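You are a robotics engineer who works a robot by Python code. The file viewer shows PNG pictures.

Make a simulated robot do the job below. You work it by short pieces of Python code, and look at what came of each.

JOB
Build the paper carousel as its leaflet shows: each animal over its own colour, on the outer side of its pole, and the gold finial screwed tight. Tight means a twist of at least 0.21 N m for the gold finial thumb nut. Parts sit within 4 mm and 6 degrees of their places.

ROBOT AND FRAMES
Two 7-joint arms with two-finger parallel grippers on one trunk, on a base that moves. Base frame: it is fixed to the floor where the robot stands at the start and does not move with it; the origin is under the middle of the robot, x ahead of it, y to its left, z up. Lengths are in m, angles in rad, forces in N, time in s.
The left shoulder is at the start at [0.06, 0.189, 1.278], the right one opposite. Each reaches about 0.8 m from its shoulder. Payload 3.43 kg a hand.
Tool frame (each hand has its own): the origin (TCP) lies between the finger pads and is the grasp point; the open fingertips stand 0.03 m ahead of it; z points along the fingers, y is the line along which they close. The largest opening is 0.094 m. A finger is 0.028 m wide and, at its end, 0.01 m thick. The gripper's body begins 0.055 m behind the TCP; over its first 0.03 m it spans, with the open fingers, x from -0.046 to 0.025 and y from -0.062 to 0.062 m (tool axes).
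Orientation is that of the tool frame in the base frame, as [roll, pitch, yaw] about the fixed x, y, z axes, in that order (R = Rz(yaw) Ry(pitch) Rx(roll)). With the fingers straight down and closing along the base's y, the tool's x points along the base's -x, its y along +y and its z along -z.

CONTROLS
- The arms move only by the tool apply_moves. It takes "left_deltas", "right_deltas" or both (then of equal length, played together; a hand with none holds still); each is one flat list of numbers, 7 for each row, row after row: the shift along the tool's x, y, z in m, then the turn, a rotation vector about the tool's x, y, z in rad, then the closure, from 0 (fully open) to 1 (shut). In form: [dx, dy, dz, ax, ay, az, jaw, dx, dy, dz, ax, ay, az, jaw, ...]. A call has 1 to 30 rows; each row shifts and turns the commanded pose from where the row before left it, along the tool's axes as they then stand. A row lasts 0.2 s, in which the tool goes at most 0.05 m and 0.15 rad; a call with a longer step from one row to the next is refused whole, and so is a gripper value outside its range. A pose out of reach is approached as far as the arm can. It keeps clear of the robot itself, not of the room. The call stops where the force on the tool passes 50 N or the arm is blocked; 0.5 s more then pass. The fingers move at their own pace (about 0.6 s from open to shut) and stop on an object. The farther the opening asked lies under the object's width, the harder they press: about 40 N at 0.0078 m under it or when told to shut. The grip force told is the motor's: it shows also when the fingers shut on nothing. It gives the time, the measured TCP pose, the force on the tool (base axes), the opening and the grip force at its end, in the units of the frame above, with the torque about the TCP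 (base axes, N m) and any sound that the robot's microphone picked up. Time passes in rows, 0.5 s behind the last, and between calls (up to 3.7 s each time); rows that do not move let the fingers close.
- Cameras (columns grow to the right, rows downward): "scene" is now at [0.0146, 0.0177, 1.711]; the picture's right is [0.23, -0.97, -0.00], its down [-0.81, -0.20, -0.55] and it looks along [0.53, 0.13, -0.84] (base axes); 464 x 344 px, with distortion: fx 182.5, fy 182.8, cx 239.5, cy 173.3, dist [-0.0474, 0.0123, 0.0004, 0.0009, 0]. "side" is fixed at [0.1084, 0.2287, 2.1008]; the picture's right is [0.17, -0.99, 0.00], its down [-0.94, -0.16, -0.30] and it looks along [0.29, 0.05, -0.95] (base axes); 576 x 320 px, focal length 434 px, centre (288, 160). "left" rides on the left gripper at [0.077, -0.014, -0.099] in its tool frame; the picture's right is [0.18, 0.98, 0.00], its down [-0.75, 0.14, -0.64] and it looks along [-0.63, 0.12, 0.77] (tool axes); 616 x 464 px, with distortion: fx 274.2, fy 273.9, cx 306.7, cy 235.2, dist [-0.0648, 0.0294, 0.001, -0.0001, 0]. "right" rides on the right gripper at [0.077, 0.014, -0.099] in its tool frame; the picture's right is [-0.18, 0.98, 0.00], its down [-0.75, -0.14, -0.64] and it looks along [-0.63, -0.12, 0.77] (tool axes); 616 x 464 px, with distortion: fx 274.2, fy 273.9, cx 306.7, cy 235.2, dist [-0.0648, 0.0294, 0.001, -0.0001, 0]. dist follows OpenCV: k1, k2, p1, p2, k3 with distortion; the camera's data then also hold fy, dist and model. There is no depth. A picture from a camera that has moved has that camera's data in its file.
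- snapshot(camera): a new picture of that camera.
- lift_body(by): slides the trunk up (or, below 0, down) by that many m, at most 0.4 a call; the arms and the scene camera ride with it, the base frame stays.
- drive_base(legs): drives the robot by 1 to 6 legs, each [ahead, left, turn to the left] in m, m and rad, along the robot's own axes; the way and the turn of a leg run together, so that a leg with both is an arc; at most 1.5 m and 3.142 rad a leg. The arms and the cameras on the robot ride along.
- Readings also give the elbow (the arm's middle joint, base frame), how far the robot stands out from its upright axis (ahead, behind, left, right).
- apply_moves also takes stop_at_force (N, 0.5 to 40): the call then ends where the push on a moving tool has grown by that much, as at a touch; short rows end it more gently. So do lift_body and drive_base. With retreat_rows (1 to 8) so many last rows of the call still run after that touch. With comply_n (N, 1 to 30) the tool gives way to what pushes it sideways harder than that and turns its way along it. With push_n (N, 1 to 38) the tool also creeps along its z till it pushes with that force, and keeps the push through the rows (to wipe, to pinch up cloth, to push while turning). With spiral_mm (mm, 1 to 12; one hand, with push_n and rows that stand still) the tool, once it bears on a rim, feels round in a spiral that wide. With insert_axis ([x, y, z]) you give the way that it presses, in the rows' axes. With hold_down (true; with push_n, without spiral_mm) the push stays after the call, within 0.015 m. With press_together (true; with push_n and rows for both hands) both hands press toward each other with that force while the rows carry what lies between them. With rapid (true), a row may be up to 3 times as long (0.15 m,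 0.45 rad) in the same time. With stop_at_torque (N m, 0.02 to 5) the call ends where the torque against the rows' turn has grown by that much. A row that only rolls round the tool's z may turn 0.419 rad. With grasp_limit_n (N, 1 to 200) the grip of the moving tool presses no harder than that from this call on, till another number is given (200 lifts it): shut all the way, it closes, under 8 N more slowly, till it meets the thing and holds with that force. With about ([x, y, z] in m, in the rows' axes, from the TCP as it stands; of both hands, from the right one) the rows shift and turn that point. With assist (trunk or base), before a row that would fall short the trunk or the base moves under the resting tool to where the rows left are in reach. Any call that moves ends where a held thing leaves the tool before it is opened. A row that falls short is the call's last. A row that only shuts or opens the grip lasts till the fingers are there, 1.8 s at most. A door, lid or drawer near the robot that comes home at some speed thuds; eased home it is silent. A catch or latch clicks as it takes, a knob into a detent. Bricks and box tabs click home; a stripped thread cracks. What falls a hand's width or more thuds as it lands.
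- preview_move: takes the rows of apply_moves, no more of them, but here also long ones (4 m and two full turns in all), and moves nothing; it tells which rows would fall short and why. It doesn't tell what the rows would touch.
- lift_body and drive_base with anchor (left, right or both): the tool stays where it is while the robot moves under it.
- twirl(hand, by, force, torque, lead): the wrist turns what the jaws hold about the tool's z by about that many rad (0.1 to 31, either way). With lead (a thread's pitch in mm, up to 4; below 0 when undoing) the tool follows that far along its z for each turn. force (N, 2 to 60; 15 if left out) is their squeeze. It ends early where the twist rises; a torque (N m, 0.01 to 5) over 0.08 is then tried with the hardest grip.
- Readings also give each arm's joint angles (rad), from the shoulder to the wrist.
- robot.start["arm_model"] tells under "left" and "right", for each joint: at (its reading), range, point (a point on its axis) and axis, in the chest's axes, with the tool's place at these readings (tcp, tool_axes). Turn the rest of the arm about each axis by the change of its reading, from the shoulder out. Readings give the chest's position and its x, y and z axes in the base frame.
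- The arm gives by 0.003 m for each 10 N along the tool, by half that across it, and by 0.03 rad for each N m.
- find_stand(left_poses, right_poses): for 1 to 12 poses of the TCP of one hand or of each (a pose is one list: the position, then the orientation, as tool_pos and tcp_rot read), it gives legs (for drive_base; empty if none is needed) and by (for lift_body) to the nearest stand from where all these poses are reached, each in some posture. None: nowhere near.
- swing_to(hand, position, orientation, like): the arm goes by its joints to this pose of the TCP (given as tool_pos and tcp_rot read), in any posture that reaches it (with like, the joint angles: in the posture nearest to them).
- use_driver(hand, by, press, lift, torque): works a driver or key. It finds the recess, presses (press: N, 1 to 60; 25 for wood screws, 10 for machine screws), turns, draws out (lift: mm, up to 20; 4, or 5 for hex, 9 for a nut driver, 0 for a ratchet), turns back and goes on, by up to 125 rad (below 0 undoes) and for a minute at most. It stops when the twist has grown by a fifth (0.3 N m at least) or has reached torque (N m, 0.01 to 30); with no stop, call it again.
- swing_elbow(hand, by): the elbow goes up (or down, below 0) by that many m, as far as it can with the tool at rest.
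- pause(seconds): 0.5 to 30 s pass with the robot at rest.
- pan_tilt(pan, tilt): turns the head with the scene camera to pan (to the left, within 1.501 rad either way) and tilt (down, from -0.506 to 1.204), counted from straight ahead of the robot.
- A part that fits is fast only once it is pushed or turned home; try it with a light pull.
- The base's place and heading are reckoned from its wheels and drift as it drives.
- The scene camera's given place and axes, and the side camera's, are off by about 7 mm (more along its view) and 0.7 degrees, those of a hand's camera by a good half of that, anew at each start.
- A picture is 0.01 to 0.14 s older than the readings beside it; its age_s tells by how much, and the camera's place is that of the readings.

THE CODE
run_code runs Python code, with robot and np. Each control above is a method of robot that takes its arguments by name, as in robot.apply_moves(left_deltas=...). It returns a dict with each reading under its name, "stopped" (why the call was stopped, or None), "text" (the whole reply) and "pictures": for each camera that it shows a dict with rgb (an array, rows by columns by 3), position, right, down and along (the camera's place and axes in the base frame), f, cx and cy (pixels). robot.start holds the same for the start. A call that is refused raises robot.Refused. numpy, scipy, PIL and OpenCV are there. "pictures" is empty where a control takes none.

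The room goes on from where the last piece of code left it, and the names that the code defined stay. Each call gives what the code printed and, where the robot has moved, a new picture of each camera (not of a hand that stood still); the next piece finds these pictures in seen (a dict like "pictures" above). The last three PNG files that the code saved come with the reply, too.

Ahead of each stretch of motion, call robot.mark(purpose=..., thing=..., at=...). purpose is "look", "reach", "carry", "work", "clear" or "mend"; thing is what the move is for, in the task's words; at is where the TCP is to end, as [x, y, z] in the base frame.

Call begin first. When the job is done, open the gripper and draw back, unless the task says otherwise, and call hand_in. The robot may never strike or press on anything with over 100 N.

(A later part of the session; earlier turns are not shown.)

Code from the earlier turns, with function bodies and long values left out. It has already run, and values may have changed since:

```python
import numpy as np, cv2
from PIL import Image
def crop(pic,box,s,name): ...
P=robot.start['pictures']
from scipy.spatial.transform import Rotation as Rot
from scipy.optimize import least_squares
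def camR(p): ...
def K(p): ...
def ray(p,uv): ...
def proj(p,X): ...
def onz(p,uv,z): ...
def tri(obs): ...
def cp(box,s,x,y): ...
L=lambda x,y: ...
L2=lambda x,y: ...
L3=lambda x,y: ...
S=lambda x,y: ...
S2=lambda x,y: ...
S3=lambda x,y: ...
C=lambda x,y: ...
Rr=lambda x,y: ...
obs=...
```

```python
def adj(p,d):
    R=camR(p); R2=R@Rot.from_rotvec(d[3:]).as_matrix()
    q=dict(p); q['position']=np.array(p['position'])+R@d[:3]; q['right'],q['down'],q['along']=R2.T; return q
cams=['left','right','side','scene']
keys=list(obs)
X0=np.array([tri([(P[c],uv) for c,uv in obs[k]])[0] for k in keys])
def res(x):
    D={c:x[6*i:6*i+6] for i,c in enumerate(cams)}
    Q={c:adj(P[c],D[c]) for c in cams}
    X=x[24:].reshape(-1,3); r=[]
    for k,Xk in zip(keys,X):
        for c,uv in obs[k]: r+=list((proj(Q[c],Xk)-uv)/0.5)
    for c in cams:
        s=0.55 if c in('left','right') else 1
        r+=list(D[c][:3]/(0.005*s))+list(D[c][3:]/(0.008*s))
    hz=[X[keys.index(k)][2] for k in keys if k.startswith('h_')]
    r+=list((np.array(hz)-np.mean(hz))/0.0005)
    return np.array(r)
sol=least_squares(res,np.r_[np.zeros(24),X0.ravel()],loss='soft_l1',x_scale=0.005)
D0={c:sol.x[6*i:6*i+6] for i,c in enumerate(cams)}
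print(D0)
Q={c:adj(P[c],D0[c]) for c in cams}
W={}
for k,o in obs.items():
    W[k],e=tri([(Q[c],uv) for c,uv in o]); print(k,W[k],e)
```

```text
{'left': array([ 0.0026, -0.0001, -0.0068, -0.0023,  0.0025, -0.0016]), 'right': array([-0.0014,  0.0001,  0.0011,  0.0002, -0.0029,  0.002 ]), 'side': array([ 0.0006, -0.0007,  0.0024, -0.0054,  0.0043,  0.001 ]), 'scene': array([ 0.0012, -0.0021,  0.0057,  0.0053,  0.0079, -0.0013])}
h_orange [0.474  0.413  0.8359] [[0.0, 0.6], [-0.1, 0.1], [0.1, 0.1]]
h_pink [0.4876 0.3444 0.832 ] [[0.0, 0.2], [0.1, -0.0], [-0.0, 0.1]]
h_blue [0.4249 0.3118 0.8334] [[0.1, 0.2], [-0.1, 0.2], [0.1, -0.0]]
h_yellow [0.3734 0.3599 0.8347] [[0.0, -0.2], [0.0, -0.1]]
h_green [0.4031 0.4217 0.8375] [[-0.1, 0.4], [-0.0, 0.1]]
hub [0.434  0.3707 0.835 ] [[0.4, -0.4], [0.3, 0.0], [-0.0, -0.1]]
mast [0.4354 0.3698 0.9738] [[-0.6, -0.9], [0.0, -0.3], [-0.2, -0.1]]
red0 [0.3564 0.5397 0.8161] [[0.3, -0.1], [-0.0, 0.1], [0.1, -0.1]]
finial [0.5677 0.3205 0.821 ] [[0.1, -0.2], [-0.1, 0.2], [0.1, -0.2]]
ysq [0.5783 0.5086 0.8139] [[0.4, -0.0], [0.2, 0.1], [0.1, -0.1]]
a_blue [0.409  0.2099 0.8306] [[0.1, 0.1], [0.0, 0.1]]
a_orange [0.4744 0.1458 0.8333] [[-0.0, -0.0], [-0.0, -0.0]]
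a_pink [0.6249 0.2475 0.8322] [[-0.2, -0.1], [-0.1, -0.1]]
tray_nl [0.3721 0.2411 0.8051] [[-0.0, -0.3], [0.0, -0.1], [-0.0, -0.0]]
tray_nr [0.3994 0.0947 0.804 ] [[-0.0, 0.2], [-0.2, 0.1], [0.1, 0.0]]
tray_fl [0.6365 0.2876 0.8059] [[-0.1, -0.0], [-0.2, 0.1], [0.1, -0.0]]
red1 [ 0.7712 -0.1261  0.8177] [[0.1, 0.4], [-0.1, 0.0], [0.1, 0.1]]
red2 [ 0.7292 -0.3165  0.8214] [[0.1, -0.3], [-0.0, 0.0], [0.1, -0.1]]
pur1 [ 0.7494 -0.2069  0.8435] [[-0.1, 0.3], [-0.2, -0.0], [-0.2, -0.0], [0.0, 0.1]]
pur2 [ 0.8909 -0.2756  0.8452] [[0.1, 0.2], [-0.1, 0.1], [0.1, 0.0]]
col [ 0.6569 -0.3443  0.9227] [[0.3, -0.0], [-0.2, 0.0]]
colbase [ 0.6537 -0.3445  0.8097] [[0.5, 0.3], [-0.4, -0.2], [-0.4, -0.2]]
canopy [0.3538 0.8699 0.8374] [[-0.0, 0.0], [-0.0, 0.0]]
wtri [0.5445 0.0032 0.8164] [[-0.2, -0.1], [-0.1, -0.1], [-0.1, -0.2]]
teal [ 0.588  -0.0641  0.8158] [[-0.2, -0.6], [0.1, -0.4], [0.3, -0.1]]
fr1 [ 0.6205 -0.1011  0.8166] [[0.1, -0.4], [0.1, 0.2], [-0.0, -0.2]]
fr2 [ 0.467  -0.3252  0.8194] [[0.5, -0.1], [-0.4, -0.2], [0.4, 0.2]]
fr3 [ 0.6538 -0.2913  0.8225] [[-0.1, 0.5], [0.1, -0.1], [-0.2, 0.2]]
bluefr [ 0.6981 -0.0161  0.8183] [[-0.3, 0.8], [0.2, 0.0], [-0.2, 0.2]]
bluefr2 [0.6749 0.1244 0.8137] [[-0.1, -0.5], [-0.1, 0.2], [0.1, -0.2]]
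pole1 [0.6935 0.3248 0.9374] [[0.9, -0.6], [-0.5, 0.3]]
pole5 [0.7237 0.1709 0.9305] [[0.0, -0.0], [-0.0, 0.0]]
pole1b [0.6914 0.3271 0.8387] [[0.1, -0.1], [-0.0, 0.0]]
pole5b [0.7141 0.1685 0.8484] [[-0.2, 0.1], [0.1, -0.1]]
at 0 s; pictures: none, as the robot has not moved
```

```python
a=onz(Q['side'],cp((0,70),7,100,1025),0.80); b=onz(Q['side'],cp((340,40),7,1090,1200),0.80)
print('edge',a,b); th=np.arctan2(*(b-a)[[0,1]]*[1,-1]); print(th)
U=np.array([np.cos(th),np.sin(th),0]); V=np.array([-np.sin(th),np.cos(th),0])
uv=lambda X:np.array([X@U,X@V,X[2]])
print('edge u',uv(a),uv(b))
print('left cam edge',uv(onz(Q['left'],(100,98),0.80)),uv(onz(Q['left'],(560,104),0.80)))
print('table corner',uv(onz(Q['right'],(233,158),0.80)), uv(onz(Q['side'],cp((340,40),7,1240,1195),0.8)),uv(onz(Q['side'],cp((340,40),7,1052,15),0.8)))
print('skirting',[uv(onz(Q['right'],p,0.0)) for p in [(250,2),(280,80),(243,2),(275,80)]])
print('leaflet')
for s,c in [((75,35),(222,78)),((1266,14),(726,92)),((183,750),(262,422))]:
    X,e=tri([(Q['side'],cp((185,0),8,*s)),(Q['scene'],C(*c)[1])]); print(uv(X),e)
print('base front',onz(Q['side'],(345,273),0.2),onz(Q['side'],(345,273),0.1))
for k in W: print(k,uv(W[k]))
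crop(P['scene'],(0,0,464,344),3,'a.png');crop(P['side'],(0,0,576,320),3,'b.png');crop(P['right'],(150,0,450,330),4,'c.png')
```

```text
edge [0.195 1.072 0.8  ] [ 0.4478 -0.3562  0.8   ]
0.1752196240843926
edge u [0.3788 1.0216 0.8   ] [ 0.3788 -0.4288  0.8   ]
left cam edge [0.3781 0.0009 0.8   ] [0.3766 0.7224 0.8   ]
table corner [ 0.3835 -0.4974  0.8   ] [ 0.3803 -0.4941  0.8   ] [ 0.9629 -0.4987  0.8   ]
skirting [array([ 0.1691, -0.506 ,  0.    ]), array([ 0.4191, -0.5085,  0.    ]), array([ 0.1608, -0.5277,  0.    ]), array([ 0.4122, -0.5264,  0.    ])]
leaflet
[0.9194 0.4555 1.0708] [[-0.2, 0.2], [0.1, -0.1]]
[0.9259 0.0405 1.0694] [[-0.2, 0.1], [0.1, -0.0]]
[0.7731 0.457  0.809 ] [[-0.2, 0.1], [0.1, -0.1]]
base front [ 0.2312 -0.0037  0.2   ] [ 0.2376 -0.016   0.1   ]
h_orange [0.5387 0.324  0.8359]
h_pink [0.5401 0.2541 0.832 ]
h_blue [0.4728 0.2329 0.8334]
h_yellow [0.4304 0.2893 0.8347]
h_green [0.4704 0.345  0.8375]
hub [0.492  0.2894 0.835 ]
mast [0.4932 0.2882 0.9738]
red0 [0.4451 0.4693 0.8161]
finial [0.6149 0.2166 0.821 ]
ysq [0.6581 0.4    0.8139]
a_blue [0.4394 0.1354 0.8306]
a_orange [0.4925 0.0609 0.8333]
a_pink [0.6585 0.1348 0.8322]
tray_nl [0.4085 0.1726 0.8051]
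tray_nr [0.4098 0.0236 0.804 ]
tray_fl [0.6769 0.1723 0.8059]
red1 [ 0.7374 -0.2586  0.8177]
red2 [ 0.6628 -0.4387  0.8214]
pur1 [ 0.7018 -0.3344  0.8435]
pur2 [ 0.8292 -0.4267  0.8452]
col [ 0.5868 -0.4535  0.9227]
colbase [ 0.5836 -0.4532  0.8097]
canopy [0.5001 0.7949 0.8374]
wtri [ 0.5367 -0.0917  0.8164]
teal [ 0.5678 -0.1656  0.8158]
fr1 [ 0.5933 -0.2078  0.8166]
fr2 [ 0.4031 -0.4016  0.8194]
fr3 [ 0.5931 -0.4008  0.8225]
bluefr [ 0.6846 -0.1375  0.8183]
bluefr2 [0.6863 0.0049 0.8137]
pole1 [0.7395 0.1989 0.9374]
pole5 [0.7425 0.0422 0.9305]
pole1b [0.7378 0.2015 0.8387]
pole5b [0.7326 0.0415 0.8484]
at 0 s; pictures: a.png, b.png, c.png
```

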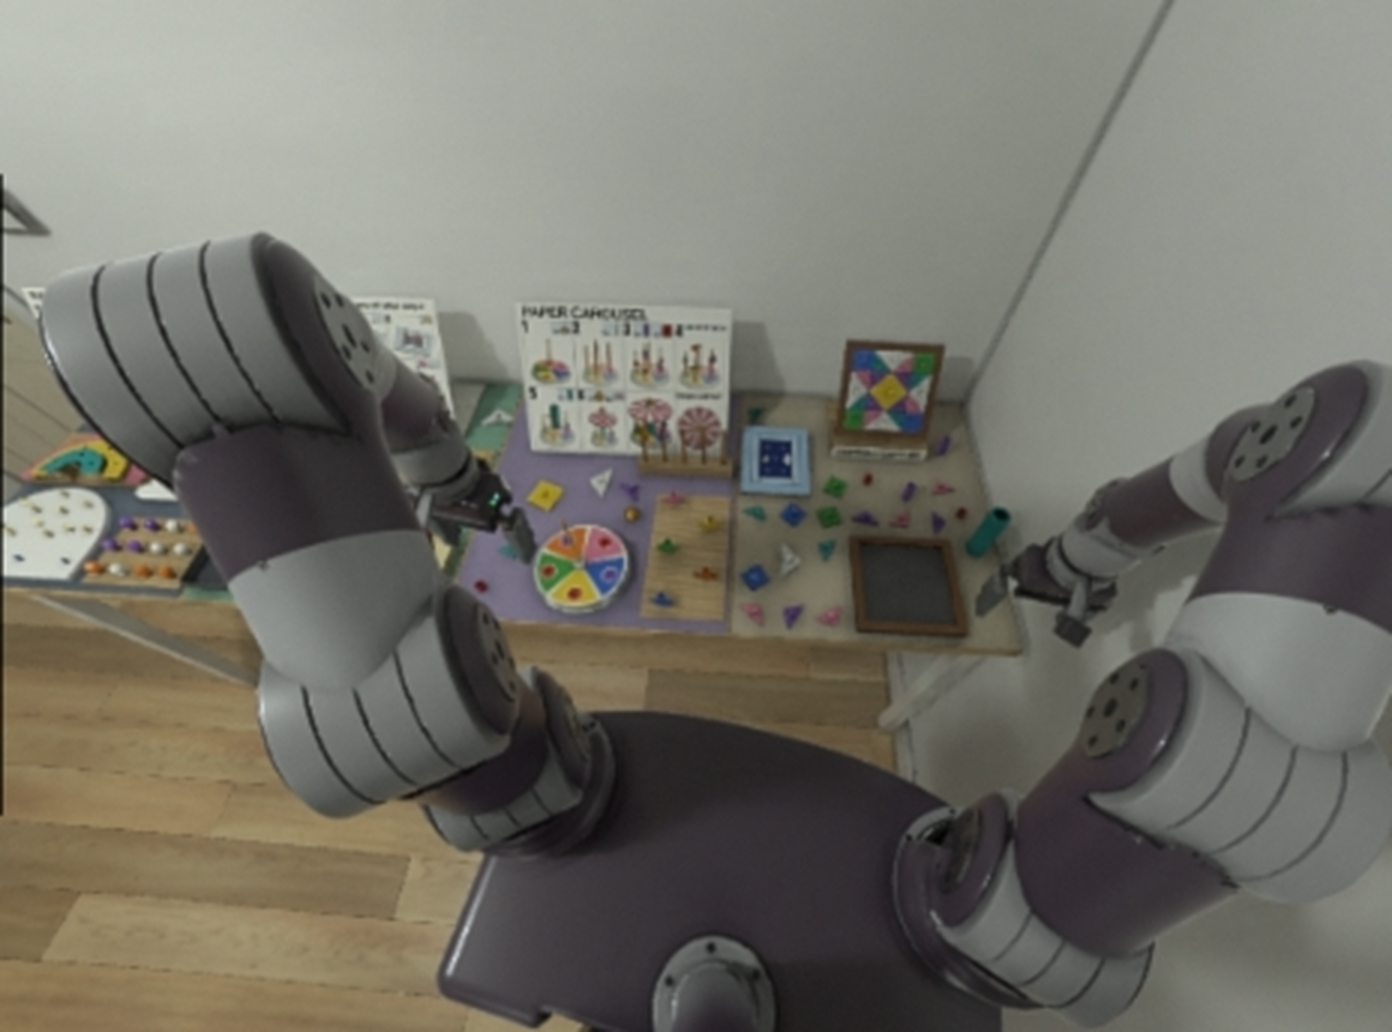

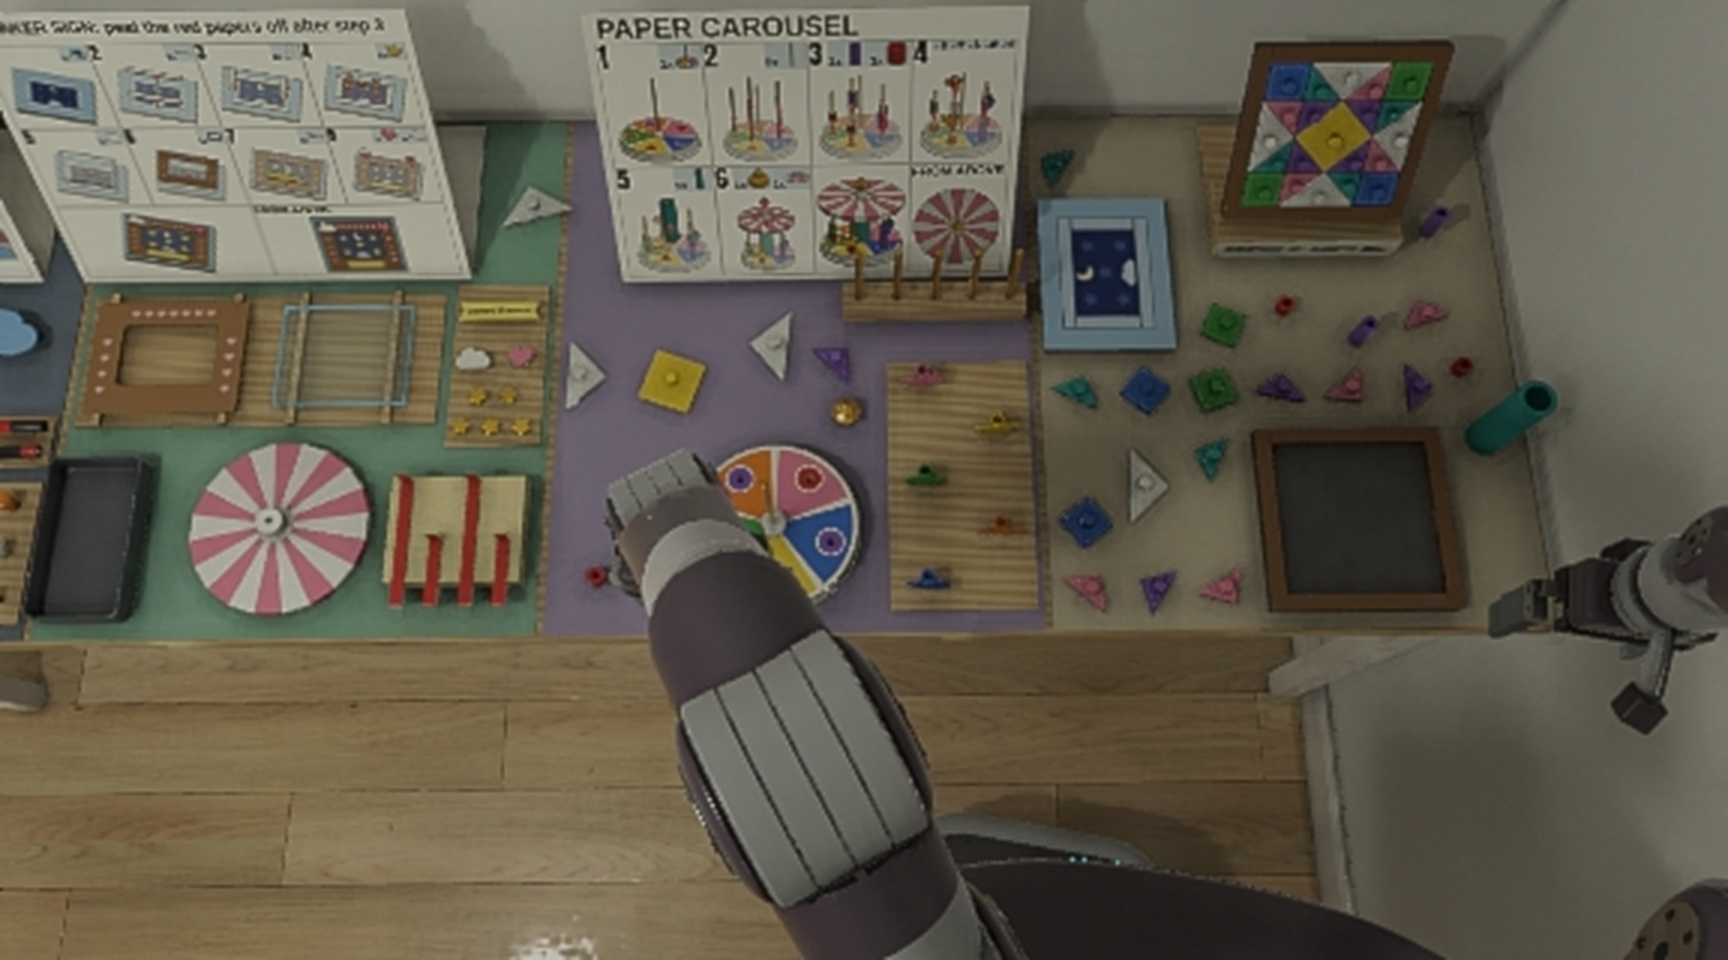

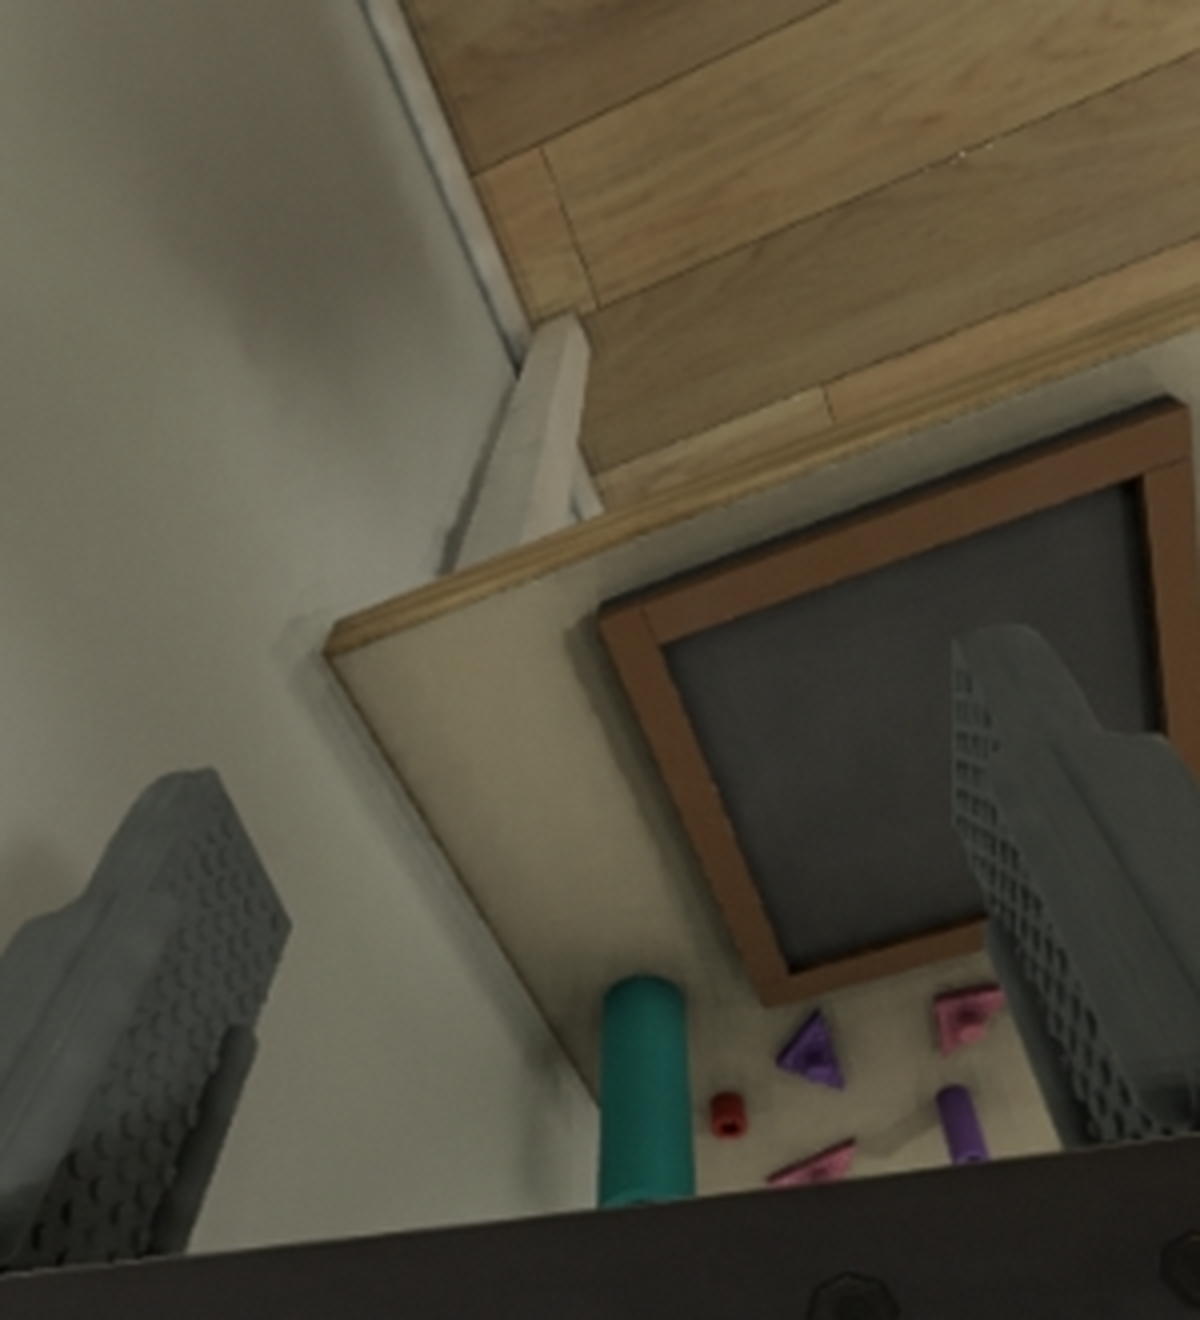

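```python
AM=robot.start['arm_model']
def fk(hand,q,pts=False):
    m=AM[hand]; R=np.eye(3); t=np.zeros(3); ps=[]
    for i in range(7):
        p=np.array(m['point'][i]); a=np.array(m['axis'][i]); a=a/np.linalg.norm(a)
        ps.append(R@p+t)
        Ri=Rot.from_rotvec(a*(q[i]-m['at'][i])).as_matrix()
        t=R@(p-Ri@p)+t; R=R@Ri
    out=(R@np.array(m['tcp'])+t, R@np.array(m['tool_axes']).T)
    return (*out,np.array(ps)) if pts else out
def ik(hand,p,R,q0=None):
    m=AM[hand]; lo,hi=np.array(m['range']).T
    q0=np.clip(np.array(m['at'] if q0 is None else q0),lo+1e-3,hi-1e-3)
    def f(q):
        a,b=fk(hand,q); return np.r_[(a-p)*100,Rot.from_matrix(b@R.T).as_rotvec()*20,(q-q0)*0.01]
    s=least_squares(f,q0,bounds=(lo,hi)); return s.x,np.linalg.norm(s.fun[:6])/100
Rz=lambda a:Rot.from_rotvec([0,0,a]).as_matrix()
Rdown=np.diag([-1.,1,-1])
def ori(yaw,tilt=0):
    # yaw: base heading in which the camera looks; tilt>0: fingers point forward
    return Rz(yaw)@Rot.from_rotvec([0,-tilt,0]).as_matrix()@Rdown
T=lambda u,v,z:u*U+v*V+np.array([0,0,z])
def test(stand,items):
    c=T(stand[0],stand[1],1.2773); Rb=Rz(th+stand[2])
    for n,h,p,yaw,tilt in items:
        q,e=ik(h,Rb.T@(T(*p)-c),Rb.T@ori(th+yaw,tilt)); print(n,h,np.round(q,2),round(e,4))
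items=[('pole1','right',(0.74,0.2,0.93),0,0),('pole1up','right',(0.74,0.2,1.03),0,0),('pole5','right',(0.74,0.04,0.93),0,0),
('orange','right',(0.539,0.324,1.0),0.7,0),('green','right',(0.47,0.345,0.87),0.7,0),('colon','right',(0.492,0.289,1.13),0.7,0),
('red2','right',(0.663,-0.439,0.84),-0.8,0),('pur2','right',(0.829,-0.427,0.84),-0.3,0.8),('col','right',(0.585,-0.453,0.93),-1,0),
('aor','right',(0.49,0.06,0.85),1.57,0),('abl','right',(0.44,0.135,0.85),1.57,0),('red0','left',(0.445,0.469,0.84),0.7,0),('aorL','left',(0.49,0.06,0.85),-1.57,0),('apinkL','left',(0.66,0.135,0.85),-1.57,0)]
test((0.19,0.02,0.70),items)
```

```text
pole1 right [ 0.06  1.14  0.21  1.24 -0.    0.56  0.64] 0.0
pole1up right [ 0.06  0.89  0.19  1.37 -0.    0.69  0.64] 0.0
pole5 right [ 0.38  0.93  0.37  1.54 -0.    0.31  0.32] 0.0
orange right [-0.45  0.87  0.26  1.47  0.    0.55  0.45] 0.0
green right [-0.61  1.22  0.27  1.26  0.    0.4   0.61] 0.0
colon right [-0.52  0.46  0.24  1.75  0.    0.7   0.52] 0.0
red2 right [ 1.56  1.39  0.19  1.1  -0.    0.46 -0.05] 0.0
pur2 right [ 1.43  1.58  0.12  1.06 -0.72 -0.47  0.35] 0.0
col right [ 1.71  1.    0.31  1.44 -0.    0.39 -0.01] 0.0
aor right [-0.13  0.89  0.86  1.81 -0.   -0.41 -0.74] 0.0
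abl right [-0.51  0.92  0.75  1.76 -0.   -0.29 -0.36] 0.0
red0 left [-0.02  1.2   0.46  1.15  0.    0.34  0.02] 0.0
aorL left [-1.06  1.09  0.54  1.24  0.    0.27 -1.21] 0.0
apinkL left [-0.82  1.88 -0.22  0.51  0.    0.96 -1.45] 0.0017
at 0 s; pictures: none, as the robot has not moved
```

```python
LOG=[]   # every picture with the readings
def rd(r,short=True):
    global last
    last=r
    for h in('left','right'):
        if h+'_tool_pos' in r:
            p=np.array(r[h+'_tool_pos'])
            print(h,'uvz',uv(p),'rot',r[h+'_tcp_rot'],'F',r[h+'_contact_force'],'w',r[h+'_gripper_width'],'g',r[h+'_finger_force'])
    print('stopped:',r['stopped'])
robot.mark(purpose='reach',thing='pole',at=T(0.69,0.047,1.07).tolist())
r=robot.drive_base(legs=[[0.195,-0.031,0.875]])
print(r['text']); rd(r)
```

```text
t: 2.9
left_tool_pos: [0.0946, 0.5218, 1.1497]
left_tcp_rot: [-3.141, -0.002, -2.282]
left_contact_force: [0.2, -0.7, 0.5]
left_ft_torque: [0.03, -0.01, 0.0]
left_gripper_width: 0.0941
left_finger_force: 0.0
left_joint angles: [0.672, 0.005, 0.545, 1.972, -0.002, 0.621, -0.672]
left_elbow: [0.0876, 0.3394, 1.5548]
right_tool_pos: [0.6771, 0.1588, 1.0726]
right_tcp_rot: [3.141, -0.003, -2.282]
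right_contact_force: [-1.1, -1.2, 1.0]
right_ft_torque: [-0.01, 0.04, 0.02]
right_gripper_width: 0.094
right_finger_force: 0.1
right_joint angles: [0.323, 0.456, 0.351, 1.885, -0.002, 0.452, -0.323]
right_elbow: [0.5499, 0.0773, 1.5019]
trunk travel left (down, up): [-0.85, 0.14]
robot x, y, heading: [0.1853, 0.0529, 0.859]
stands out: [0.45, 0.265, 0.437, 0.364]
chest position: [0.1872, 0.0546, 1.2774]
chest axes: [[0.654, 0.7565, -0.0005], [-0.7565, 0.654, -0.0002], [0.0001, 0.0005, 1.0]]
head pan, tilt: [0.237, 0.991]
left uvz [0.1841 0.4973 1.1497] rot [-3.141, -0.002, -2.282] F [0.2, -0.7, 0.5] w 0.0941 g 0.0
right uvz [0.6944 0.0383 1.0726] rot [3.141, -0.003, -2.282] F [-1.1, -1.2, 1.0] w 0.094 g 0.1
stopped: None
at 3 s; pictures: scene, right, left, side
```

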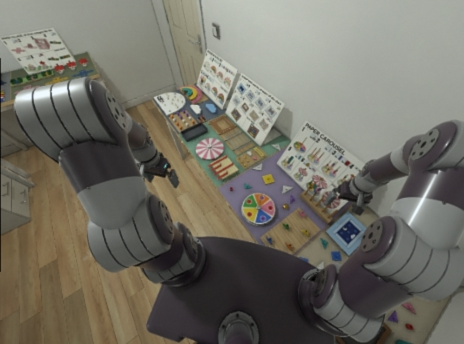

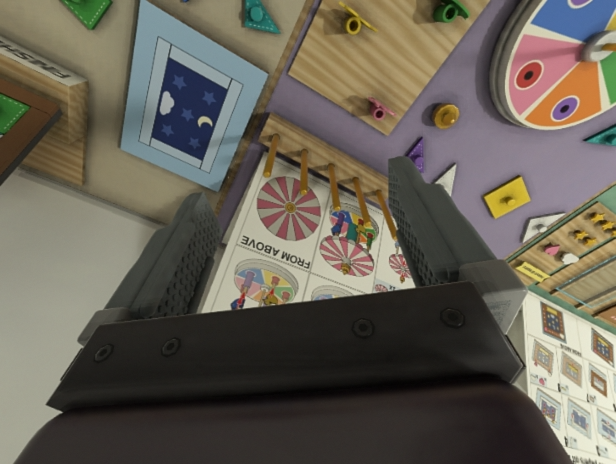

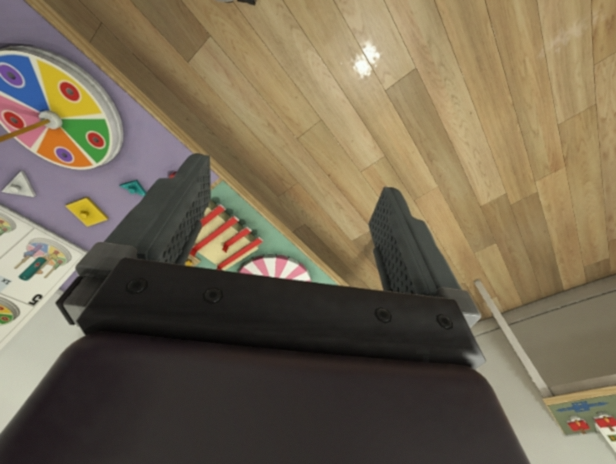

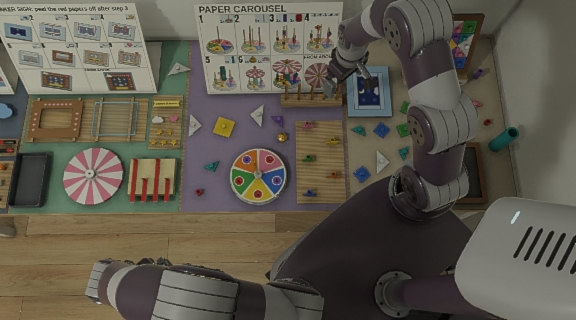

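```python
P1=dict(seen)
def crop(pic,box,s,name,rot=0):
    im=Image.fromarray(pic['rgb']).crop(box)
    im=im.resize((im.width*s,im.height*s),Image.BICUBIC)
    if rot: im=im.rotate(rot,expand=True)
    im.save(name)
crop(P1['right'],(200,100,430,320),6,'a.png',180)
crop(P1['right'],(320,0,616,150),5,'b.png')
crop(P1['left'],(0,30,140,350),4,'c.png')
print({k:v for k,v in P1['right'].items() if k!='rgb'})
```

```text
{'position': array([0.6138, 0.1089, 1.1713]), 'right': array([-0.6229,  0.7824,  0.0001]), 'down': array([0.6005, 0.4779, 0.6411]), 'along': array([ 0.5015,  0.3993, -0.7674]), 'f': 274.2, 'cx': 306.7, 'cy': 235.2, 'fy': 273.9, 'dist': array([-0.0648,  0.0294,  0.001 , -0.0001,  0.    ]), 'model': 'radial', 'age_s': 0.132}
at 3 s; pictures: a.png, b.png, c.png
```

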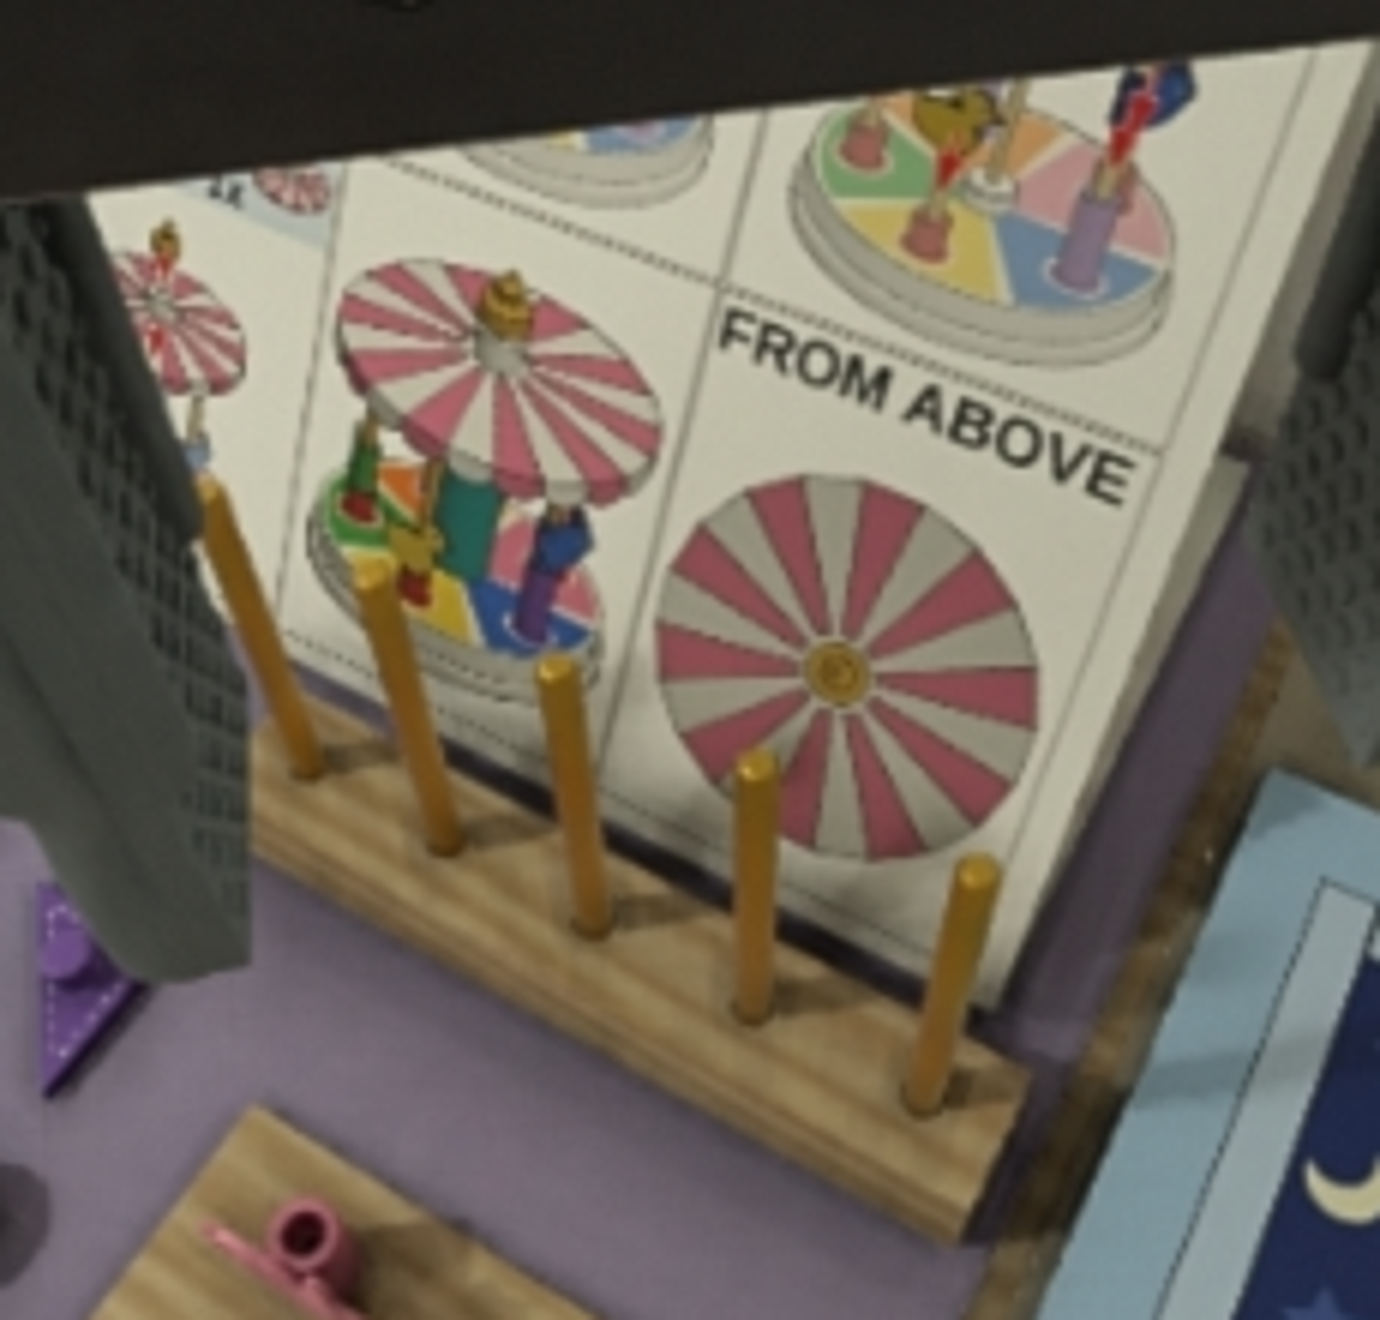

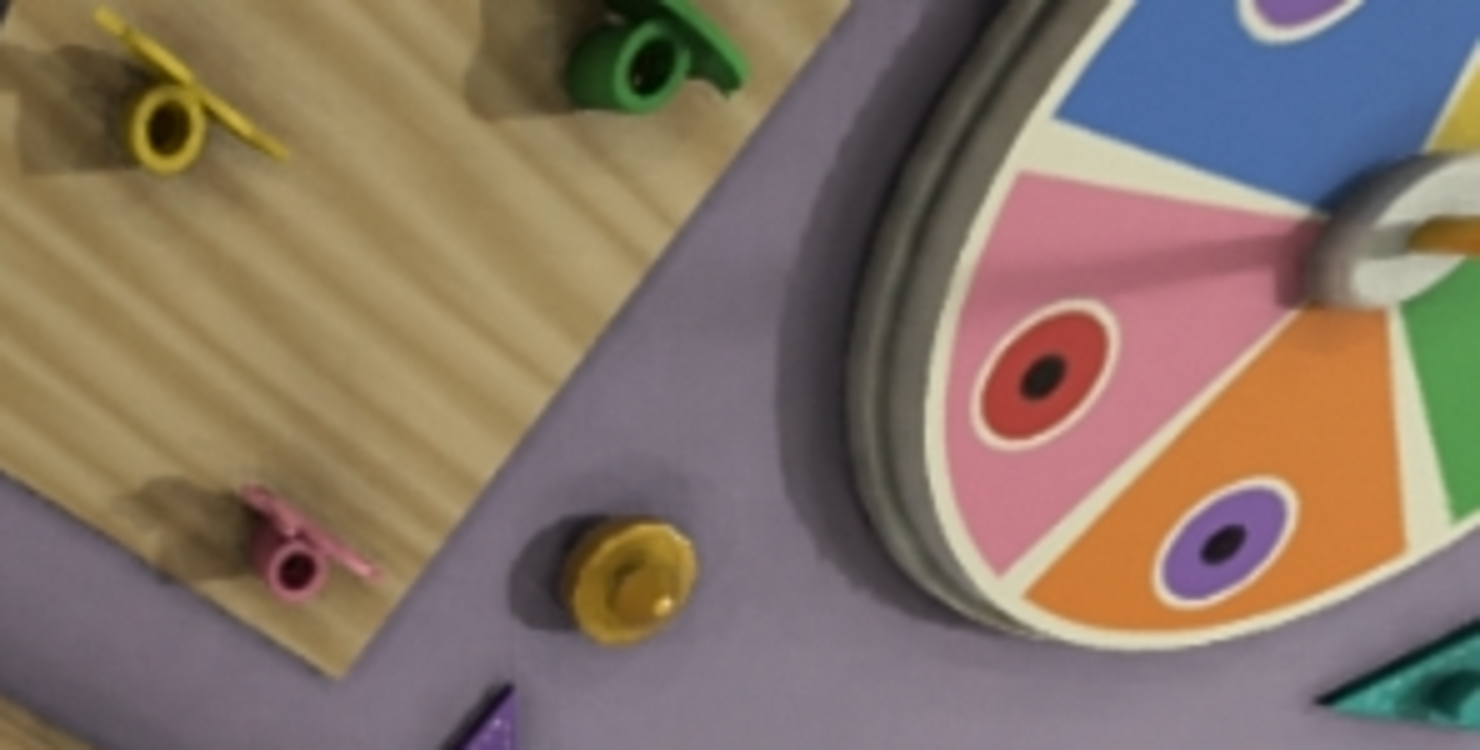

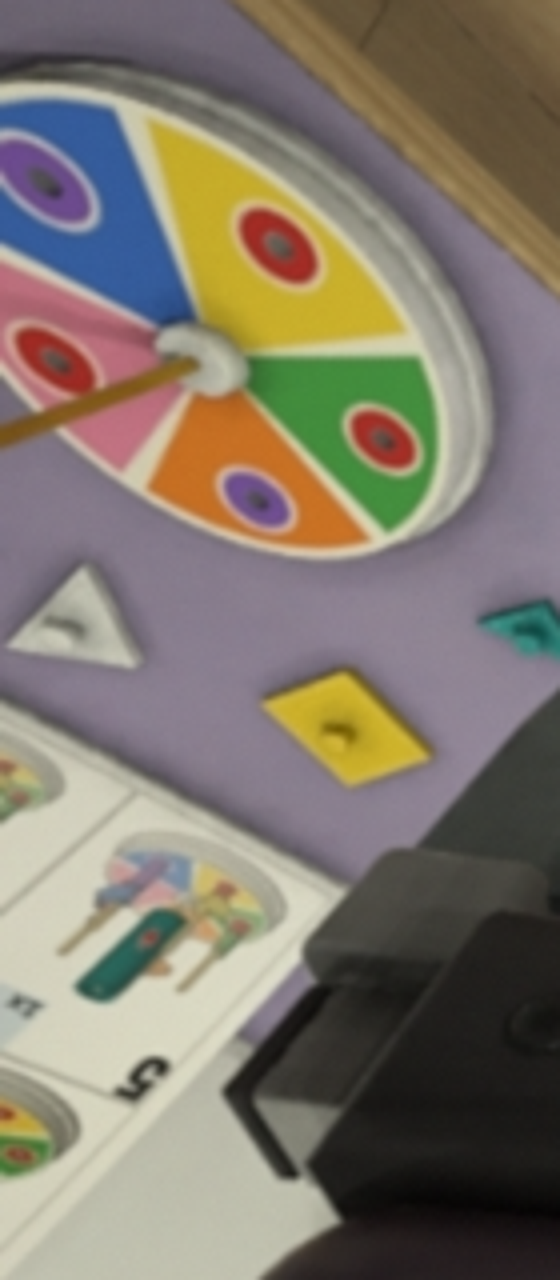

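```python
CAMOFF={'left':np.array([0.077,-0.014,-0.099]),'right':np.array([0.077,0.014,-0.099])}
def pose(r,h): return np.array(r[h+'_tool_pos']),Rot.from_euler('xyz',r[h+'_tcp_rot']).as_matrix()
def fkpose(r,h):
    Rc=np.array(r['chest axes']).T; p,R=fk(h,r[h+'_joint angles']); return Rc@p+np.array(r['chest position']),Rc@R
def cmp(r,pics):
    for h in pics:
        if h not in CAMOFF: continue
        p,R=pose(r,h); pf,Rf=fkpose(r,h); c=pics[h]
        print(h,'cam in tool',R.T@(c['position']-p),'fk-read',pf-p,'cam in fk',Rf.T@(c['position']-pf),Rot.from_matrix(Rf@R.T).as_rotvec(), Rot.from_matrix(R.T@camR(c)).as_rotvec())
cmp(robot.start,P); cmp(r,P1)
for i in range(2):
    s=robot.snapshot(camera='right'); print(s.keys()); print(s['text']); print(s['pictures']['right']['position'])
```

```text
right cam in tool [ 0.0771  0.0162 -0.099 ] fk-read [-0.0013  0.0009 -0.0001] cam in fk [ 0.0758  0.0154 -0.0991] [0.0011 0.0003 0.0004] [-0.5056 -0.6067  1.6732]
left cam in tool [ 0.0783 -0.013  -0.0991] fk-read [-0.0026  0.0003  0.0002] cam in fk [ 0.0756 -0.0132 -0.0991] [ 0.0003 -0.0016  0.0007] [-0.5817 -0.4816  1.3238]
right cam in tool [ 0.0794  0.0154 -0.0985] fk-read [-0.0015 -0.0017 -0.0007] cam in fk [ 0.0771  0.0153 -0.0993] [ 0.0004 -0.0013  0.0001] [-0.5066 -0.6114  1.6779]
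left cam in tool [ 0.0765 -0.0147 -0.0972] fk-read [ 0.0001 -0.0014 -0.0008] cam in fk [ 0.0754 -0.014  -0.0981] [ 0.0009 -0.0002 -0.0032] [-0.5808 -0.4829  1.3271]
dict_keys(['stopped', 'text', 'taken', 'pictures'])
taken
[0.6138 0.1089 1.1713]
dict_keys(['stopped', 'text', 'taken', 'pictures'])
taken
[0.6138 0.1089 1.1713]
at 3 s; pictures: none, as the robot has not moved
```

```python
from scipy.spatial.transform import Slerp
CMD={h:pose(last,h) for h in('left','right')}
JAW={'left':0.0,'right':0.0}
def jw(width): return float(np.clip(1-width/0.094,0,1))
def plan(h,wps,step=0.035,rstep=0.14,blend=0.02,ease=True):
    # wps: list of (pos,R or None,jaw or None); smooth path, eased at both ends
    ps=[CMD[h][0]];Rs=[CMD[h][1]];js=[JAW[h]]
    for w in wps:
        ps.append(np.array(w[0],float));Rs.append(Rs[-1] if len(w)<2 or w[1] is None else w[1]);js.append(js[-1] if len(w)<3 or w[2] is None else w[2])
    c=[max(np.linalg.norm(ps[i+1]-ps[i])/step,Rot.from_matrix(Rs[i].T@Rs[i+1]).magnitude()/rstep,1e-3) for i in range(len(wps))]
    s=np.r_[0,np.cumsum(c)]; tot=s[-1]
    n=max(1,int(np.ceil(tot+(1.0 if ease and tot>1 else 0)-1e-6)))
    w=np.ones(n)
    if ease and n>2: w[0]=0.55;w[-1]=0.45
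    t=np.minimum(np.cumsum(w)/w.sum()*tot,tot)
    sl=Slerp(s,Rot.from_matrix(Rs)); ps=np.array(ps)
    return [(np.array([np.interp(x,s,ps[:,k]) for k in range(3)]),sl(x).as_matrix(),float(np.interp(x,s,js))) for x in t]
def rows(h,path,start=None):
    p,R=start or CMD[h]; out=[]
    for p2,R2,j in path:
        out+=list(R.T@(p2-p))+list(Rot.from_matrix(R.T@R2).as_rotvec())+[j]; p,R=p2,R2
    return [float(x) for x in out]
HIST=[]
def run(paths,quiet=False,**kw):
    global last
    n=max(len(p) for p in paths.values())
    paths={h:p+[p[-1]]*(n-len(p)) for h,p in paths.items()}
    for k in range(0,n,30):
        a={h+'_deltas':rows(h,p[k:k+30]) for h,p in paths.items()}
        r=robot.apply_moves(**a,**kw); last=r
        for h,p in paths.items():
            e=p[k:k+30][-1]; CMD[h]=(e[0],e[1]); JAW[h]=e[2]
            if r['stopped'] or 'push_n' in kw or 'comply_n' in kw: CMD[h]=pose(r,h)
        if r['stopped']: break
    HIST.append((r,dict(CMD)))
    if not quiet:
        for h in paths: show(r,h)
        if r['stopped']: print('STOPPED',r['stopped'])
        extra=[l for l in r['text'].split('\n') if not l.startswith(('t:','left_','right_','trunk','robot x','stands','chest','head'))]
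        if extra: print(extra)
    return r
def show(r,h):
    p,R=pose(r,h); pf,_=fkpose(r,h)
    print(h,'uvz',uv(p),'err',np.round((p-CMD[h][0])*1e3,1),'fkerr',np.round((pf-CMD[h][0])*1e3,1),'rerr',np.round(Rot.from_matrix(R@CMD[h][1].T).as_rotvec(),3),'F',r[h+'_contact_force'],'T',r[h+'_ft_torque'],'w',r[h+'_gripper_width'],'g',r[h+'_finger_force'],'chest',r['chest position'])
def go(h,wps,step=0.035,rstep=0.14,ease=True,**kw): return run({h:plan(h,wps,step,rstep,ease=ease)},**kw)
VIEWS={}
def keep(name,cam):
    p=dict(robot.snapshot(camera=cam)['pictures'][cam]); p['cam']=cam; p['r']={k:v for k,v in last.items() if k!='pictures'}; p['cmd']=dict(CMD); VIEWS[name]=p; return p
keep('r1','right');keep('l1','left');keep('s1','side')
q=adj(VIEWS['r1'],D0['right'])
def c180(box,s,x,y): return (box[2]-x/s-0.5,box[3]-y/s-0.5)
B=(200,100,430,320)
for t,b in [((979,877),(924,1100)),((757,768),(752,1008)),((558,673),(592,925)),((374,577),(444,842)),((208,493),(307,768))]:
    print(uv(onz(q,c180(B,6,*t),0.934)),uv(onz(q,c180(B,6,*b),0.84)))
for n,(x,y),z in [('pink',(1043,378),0.834),('orange',(1222,545),0.834),('apink',(297,570),0.832)]:
    print(n,uv(onz(q,cp((320,0),5,x,y),z)))
```

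```text
[0.7494 0.0227 0.934 ] [0.7476 0.0221 0.84  ]
[0.7504 0.063  0.934 ] [0.7484 0.062  0.84  ]
[0.7508 0.1021 0.934 ] [0.7486 0.1014 0.84  ]
[0.7526 0.1427 0.934 ] [0.75   0.1411 0.84  ]
[0.7539 0.1826 0.934 ] [0.7505 0.1801 0.84  ]
pink [0.5539 0.2377 0.834 ]
orange [0.5553 0.3073 0.834 ]
apink [0.667  0.1192 0.832 ]
at 3 s; pictures: none, as the robot has not moved
```

```python
R0=ori(th)
robot.mark(purpose='reach',thing='pole',at=T(0.749,0.0225,0.94).tolist())
r=go('right',[(T(0.749,0.0225,0.99),R0,jw(0.024))])
v=keep('r2','right'); cmp(r,{'right':v})
crop(v,(180,60,480,300),4,'a.png')
```

```text
right uvz [0.7476 0.0214 0.9895] err [-1.2 -1.3 -0.5] fkerr [-1.9 -3.1  1.1] rerr [-0.004  0.     0.001] F [-0.5, -0.3, -0.2] T [0.0, 0.0, 0.01] w 0.0238 g 0.0 chest [0.1876, 0.0547, 1.2788]
["right joints allow a turn about the tool's z of: [2.618, -3.142]"]
right cam in tool [ 0.0762  0.0144 -0.0986] fk-read [-0.0007 -0.0017  0.0016] cam in fk [ 0.0753  0.0163 -0.0968] [ 0.0027  0.0021 -0.001 ] [-0.5056 -0.6077  1.6779]
at 5 s; pictures: scene, right, side, a.png
```

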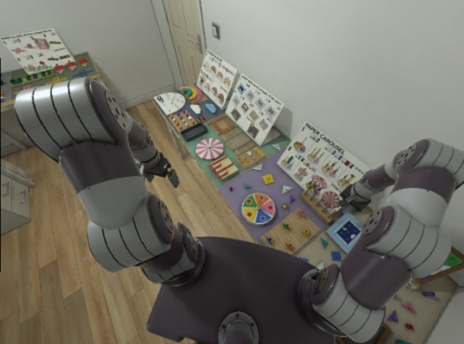

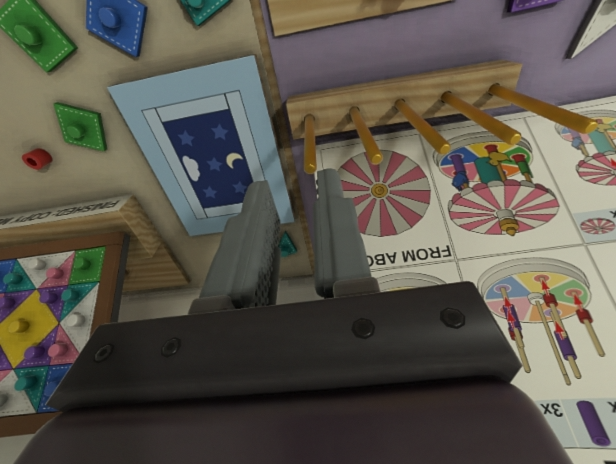

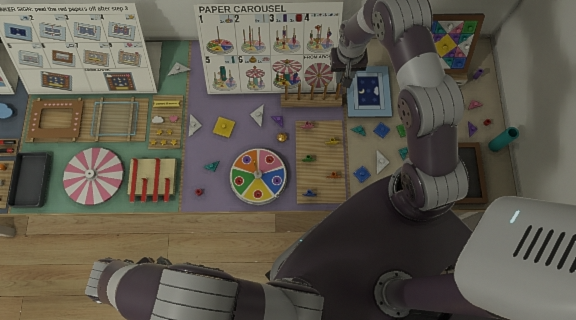

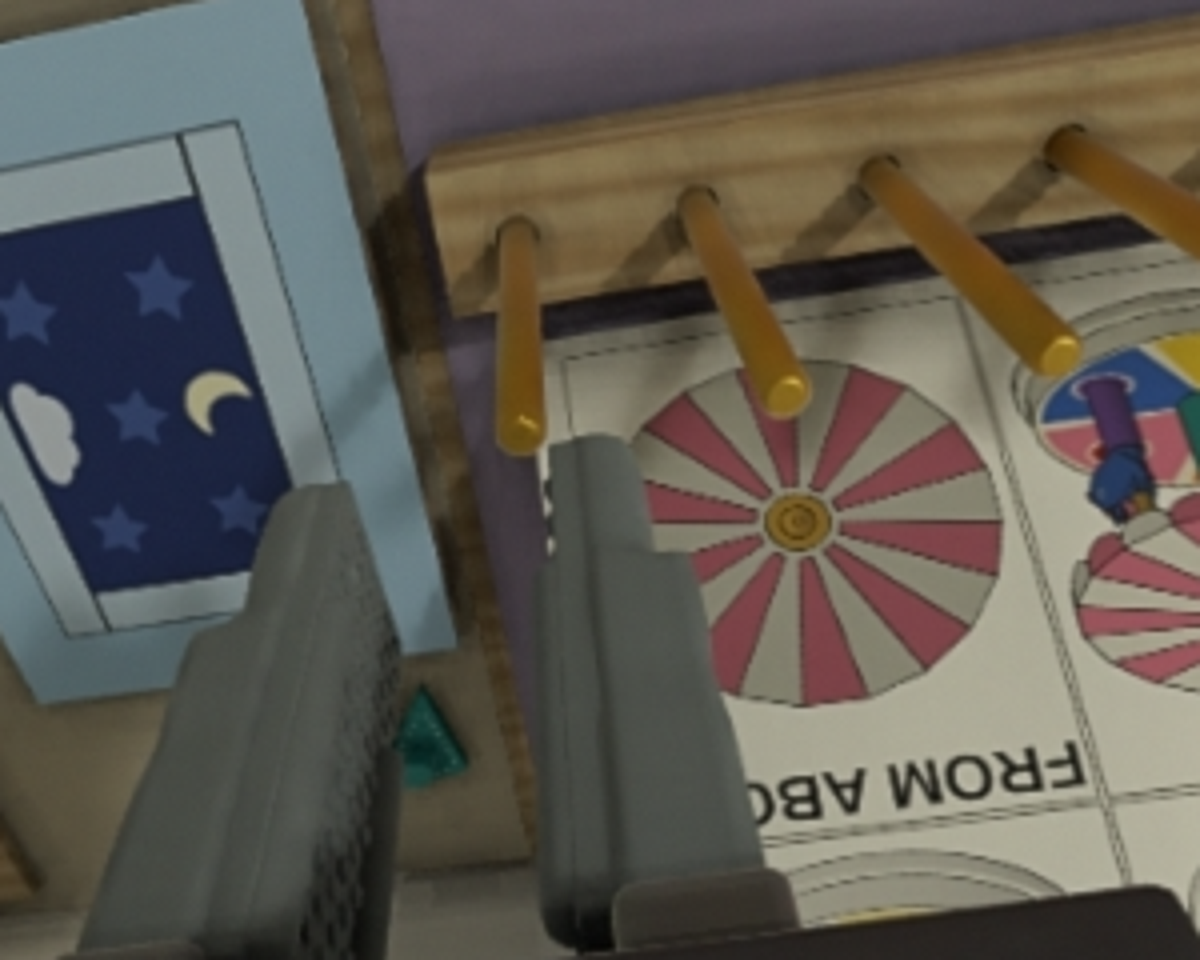

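```python
from PIL import ImageDraw
def tiles(items,name,s=10,half=20,cols=4,gain=1.0):
    # items: (pic,(u,v),label) ; ticks every 5 px, labelled with pixel index coordinates
    n=len(items); rws=(n+cols-1)//cols; w=2*half*s
    out=Image.new('RGB',(min(n,cols)*w,rws*w))
    for i,it in enumerate(items):
        p,(u,v)=it[0],it[1]; u0,v0=int(round(u))-half,int(round(v))-half
        a=np.clip(p['rgb'].astype(float)*gain,0,255).astype(np.uint8)
        im=Image.fromarray(a).crop((u0,v0,u0+2*half,v0+2*half)).resize((w,w),Image.BICUBIC); d=ImageDraw.Draw(im)
        for k in range(2*half):
            if (u0+k)%5==0: d.line([((k+.5)*s,0),((k+.5)*s,8)],fill='white'); 
            if (u0+k)%10==0: d.text(((k+.5)*s-8,9),str(u0+k),fill='cyan')
            if (v0+k)%5==0: d.line([(0,(k+.5)*s),(8,(k+.5)*s)],fill='white'); 
            if (v0+k)%10==0: d.text((9,(k+.5)*s-5),str(v0+k),fill='cyan')
        x,y=(u-u0+.5)*s,(v-v0+.5)*s
        d.line([(x-5,y),(x+5,y)],fill='red');d.line([(x,y-5),(x,y+5)],fill='red')
        if len(it)>2:
            for cv_ in it[2]:
                d.line([((a_-u0+.5)*s,(b_-v0+.5)*s) for a_,b_ in cv_],fill='cyan')
        d.rectangle([0,0,w-1,w-1],outline='black')
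        out.paste(im,((i%cols)*w,(i//cols)*w))
    out.save(name)
v1,v2=VIEWS['r1'],VIEWS['r2']
tiles([(P['right'],(203.5,192)),(P['right'],(222,230.5)),(P['right'],(387.5,159)),(P['right'],(388,205)),(v1,(203.5,192)),(v1,(387.5,159)),(v2,(266.5,180.5)),(v2,(317.3,170.5))],'a.png',gain=1.5)
g1=[c180(B,6,*t) for t in [(979,877),(757,768),(558,673),(374,577),(208,493)]]
g2=[cp((180,60),4,*t) for t in [(521,434),(786,396),(1059,354)]]+[(516,138),(593,127)]
tiles([(v1,g) for g in g1]+[(v2,g) for g in g2],'b.png',s=12,half=12,cols=5,gain=1.3)
```

```text
at 5 s; pictures: a.png, b.png
```

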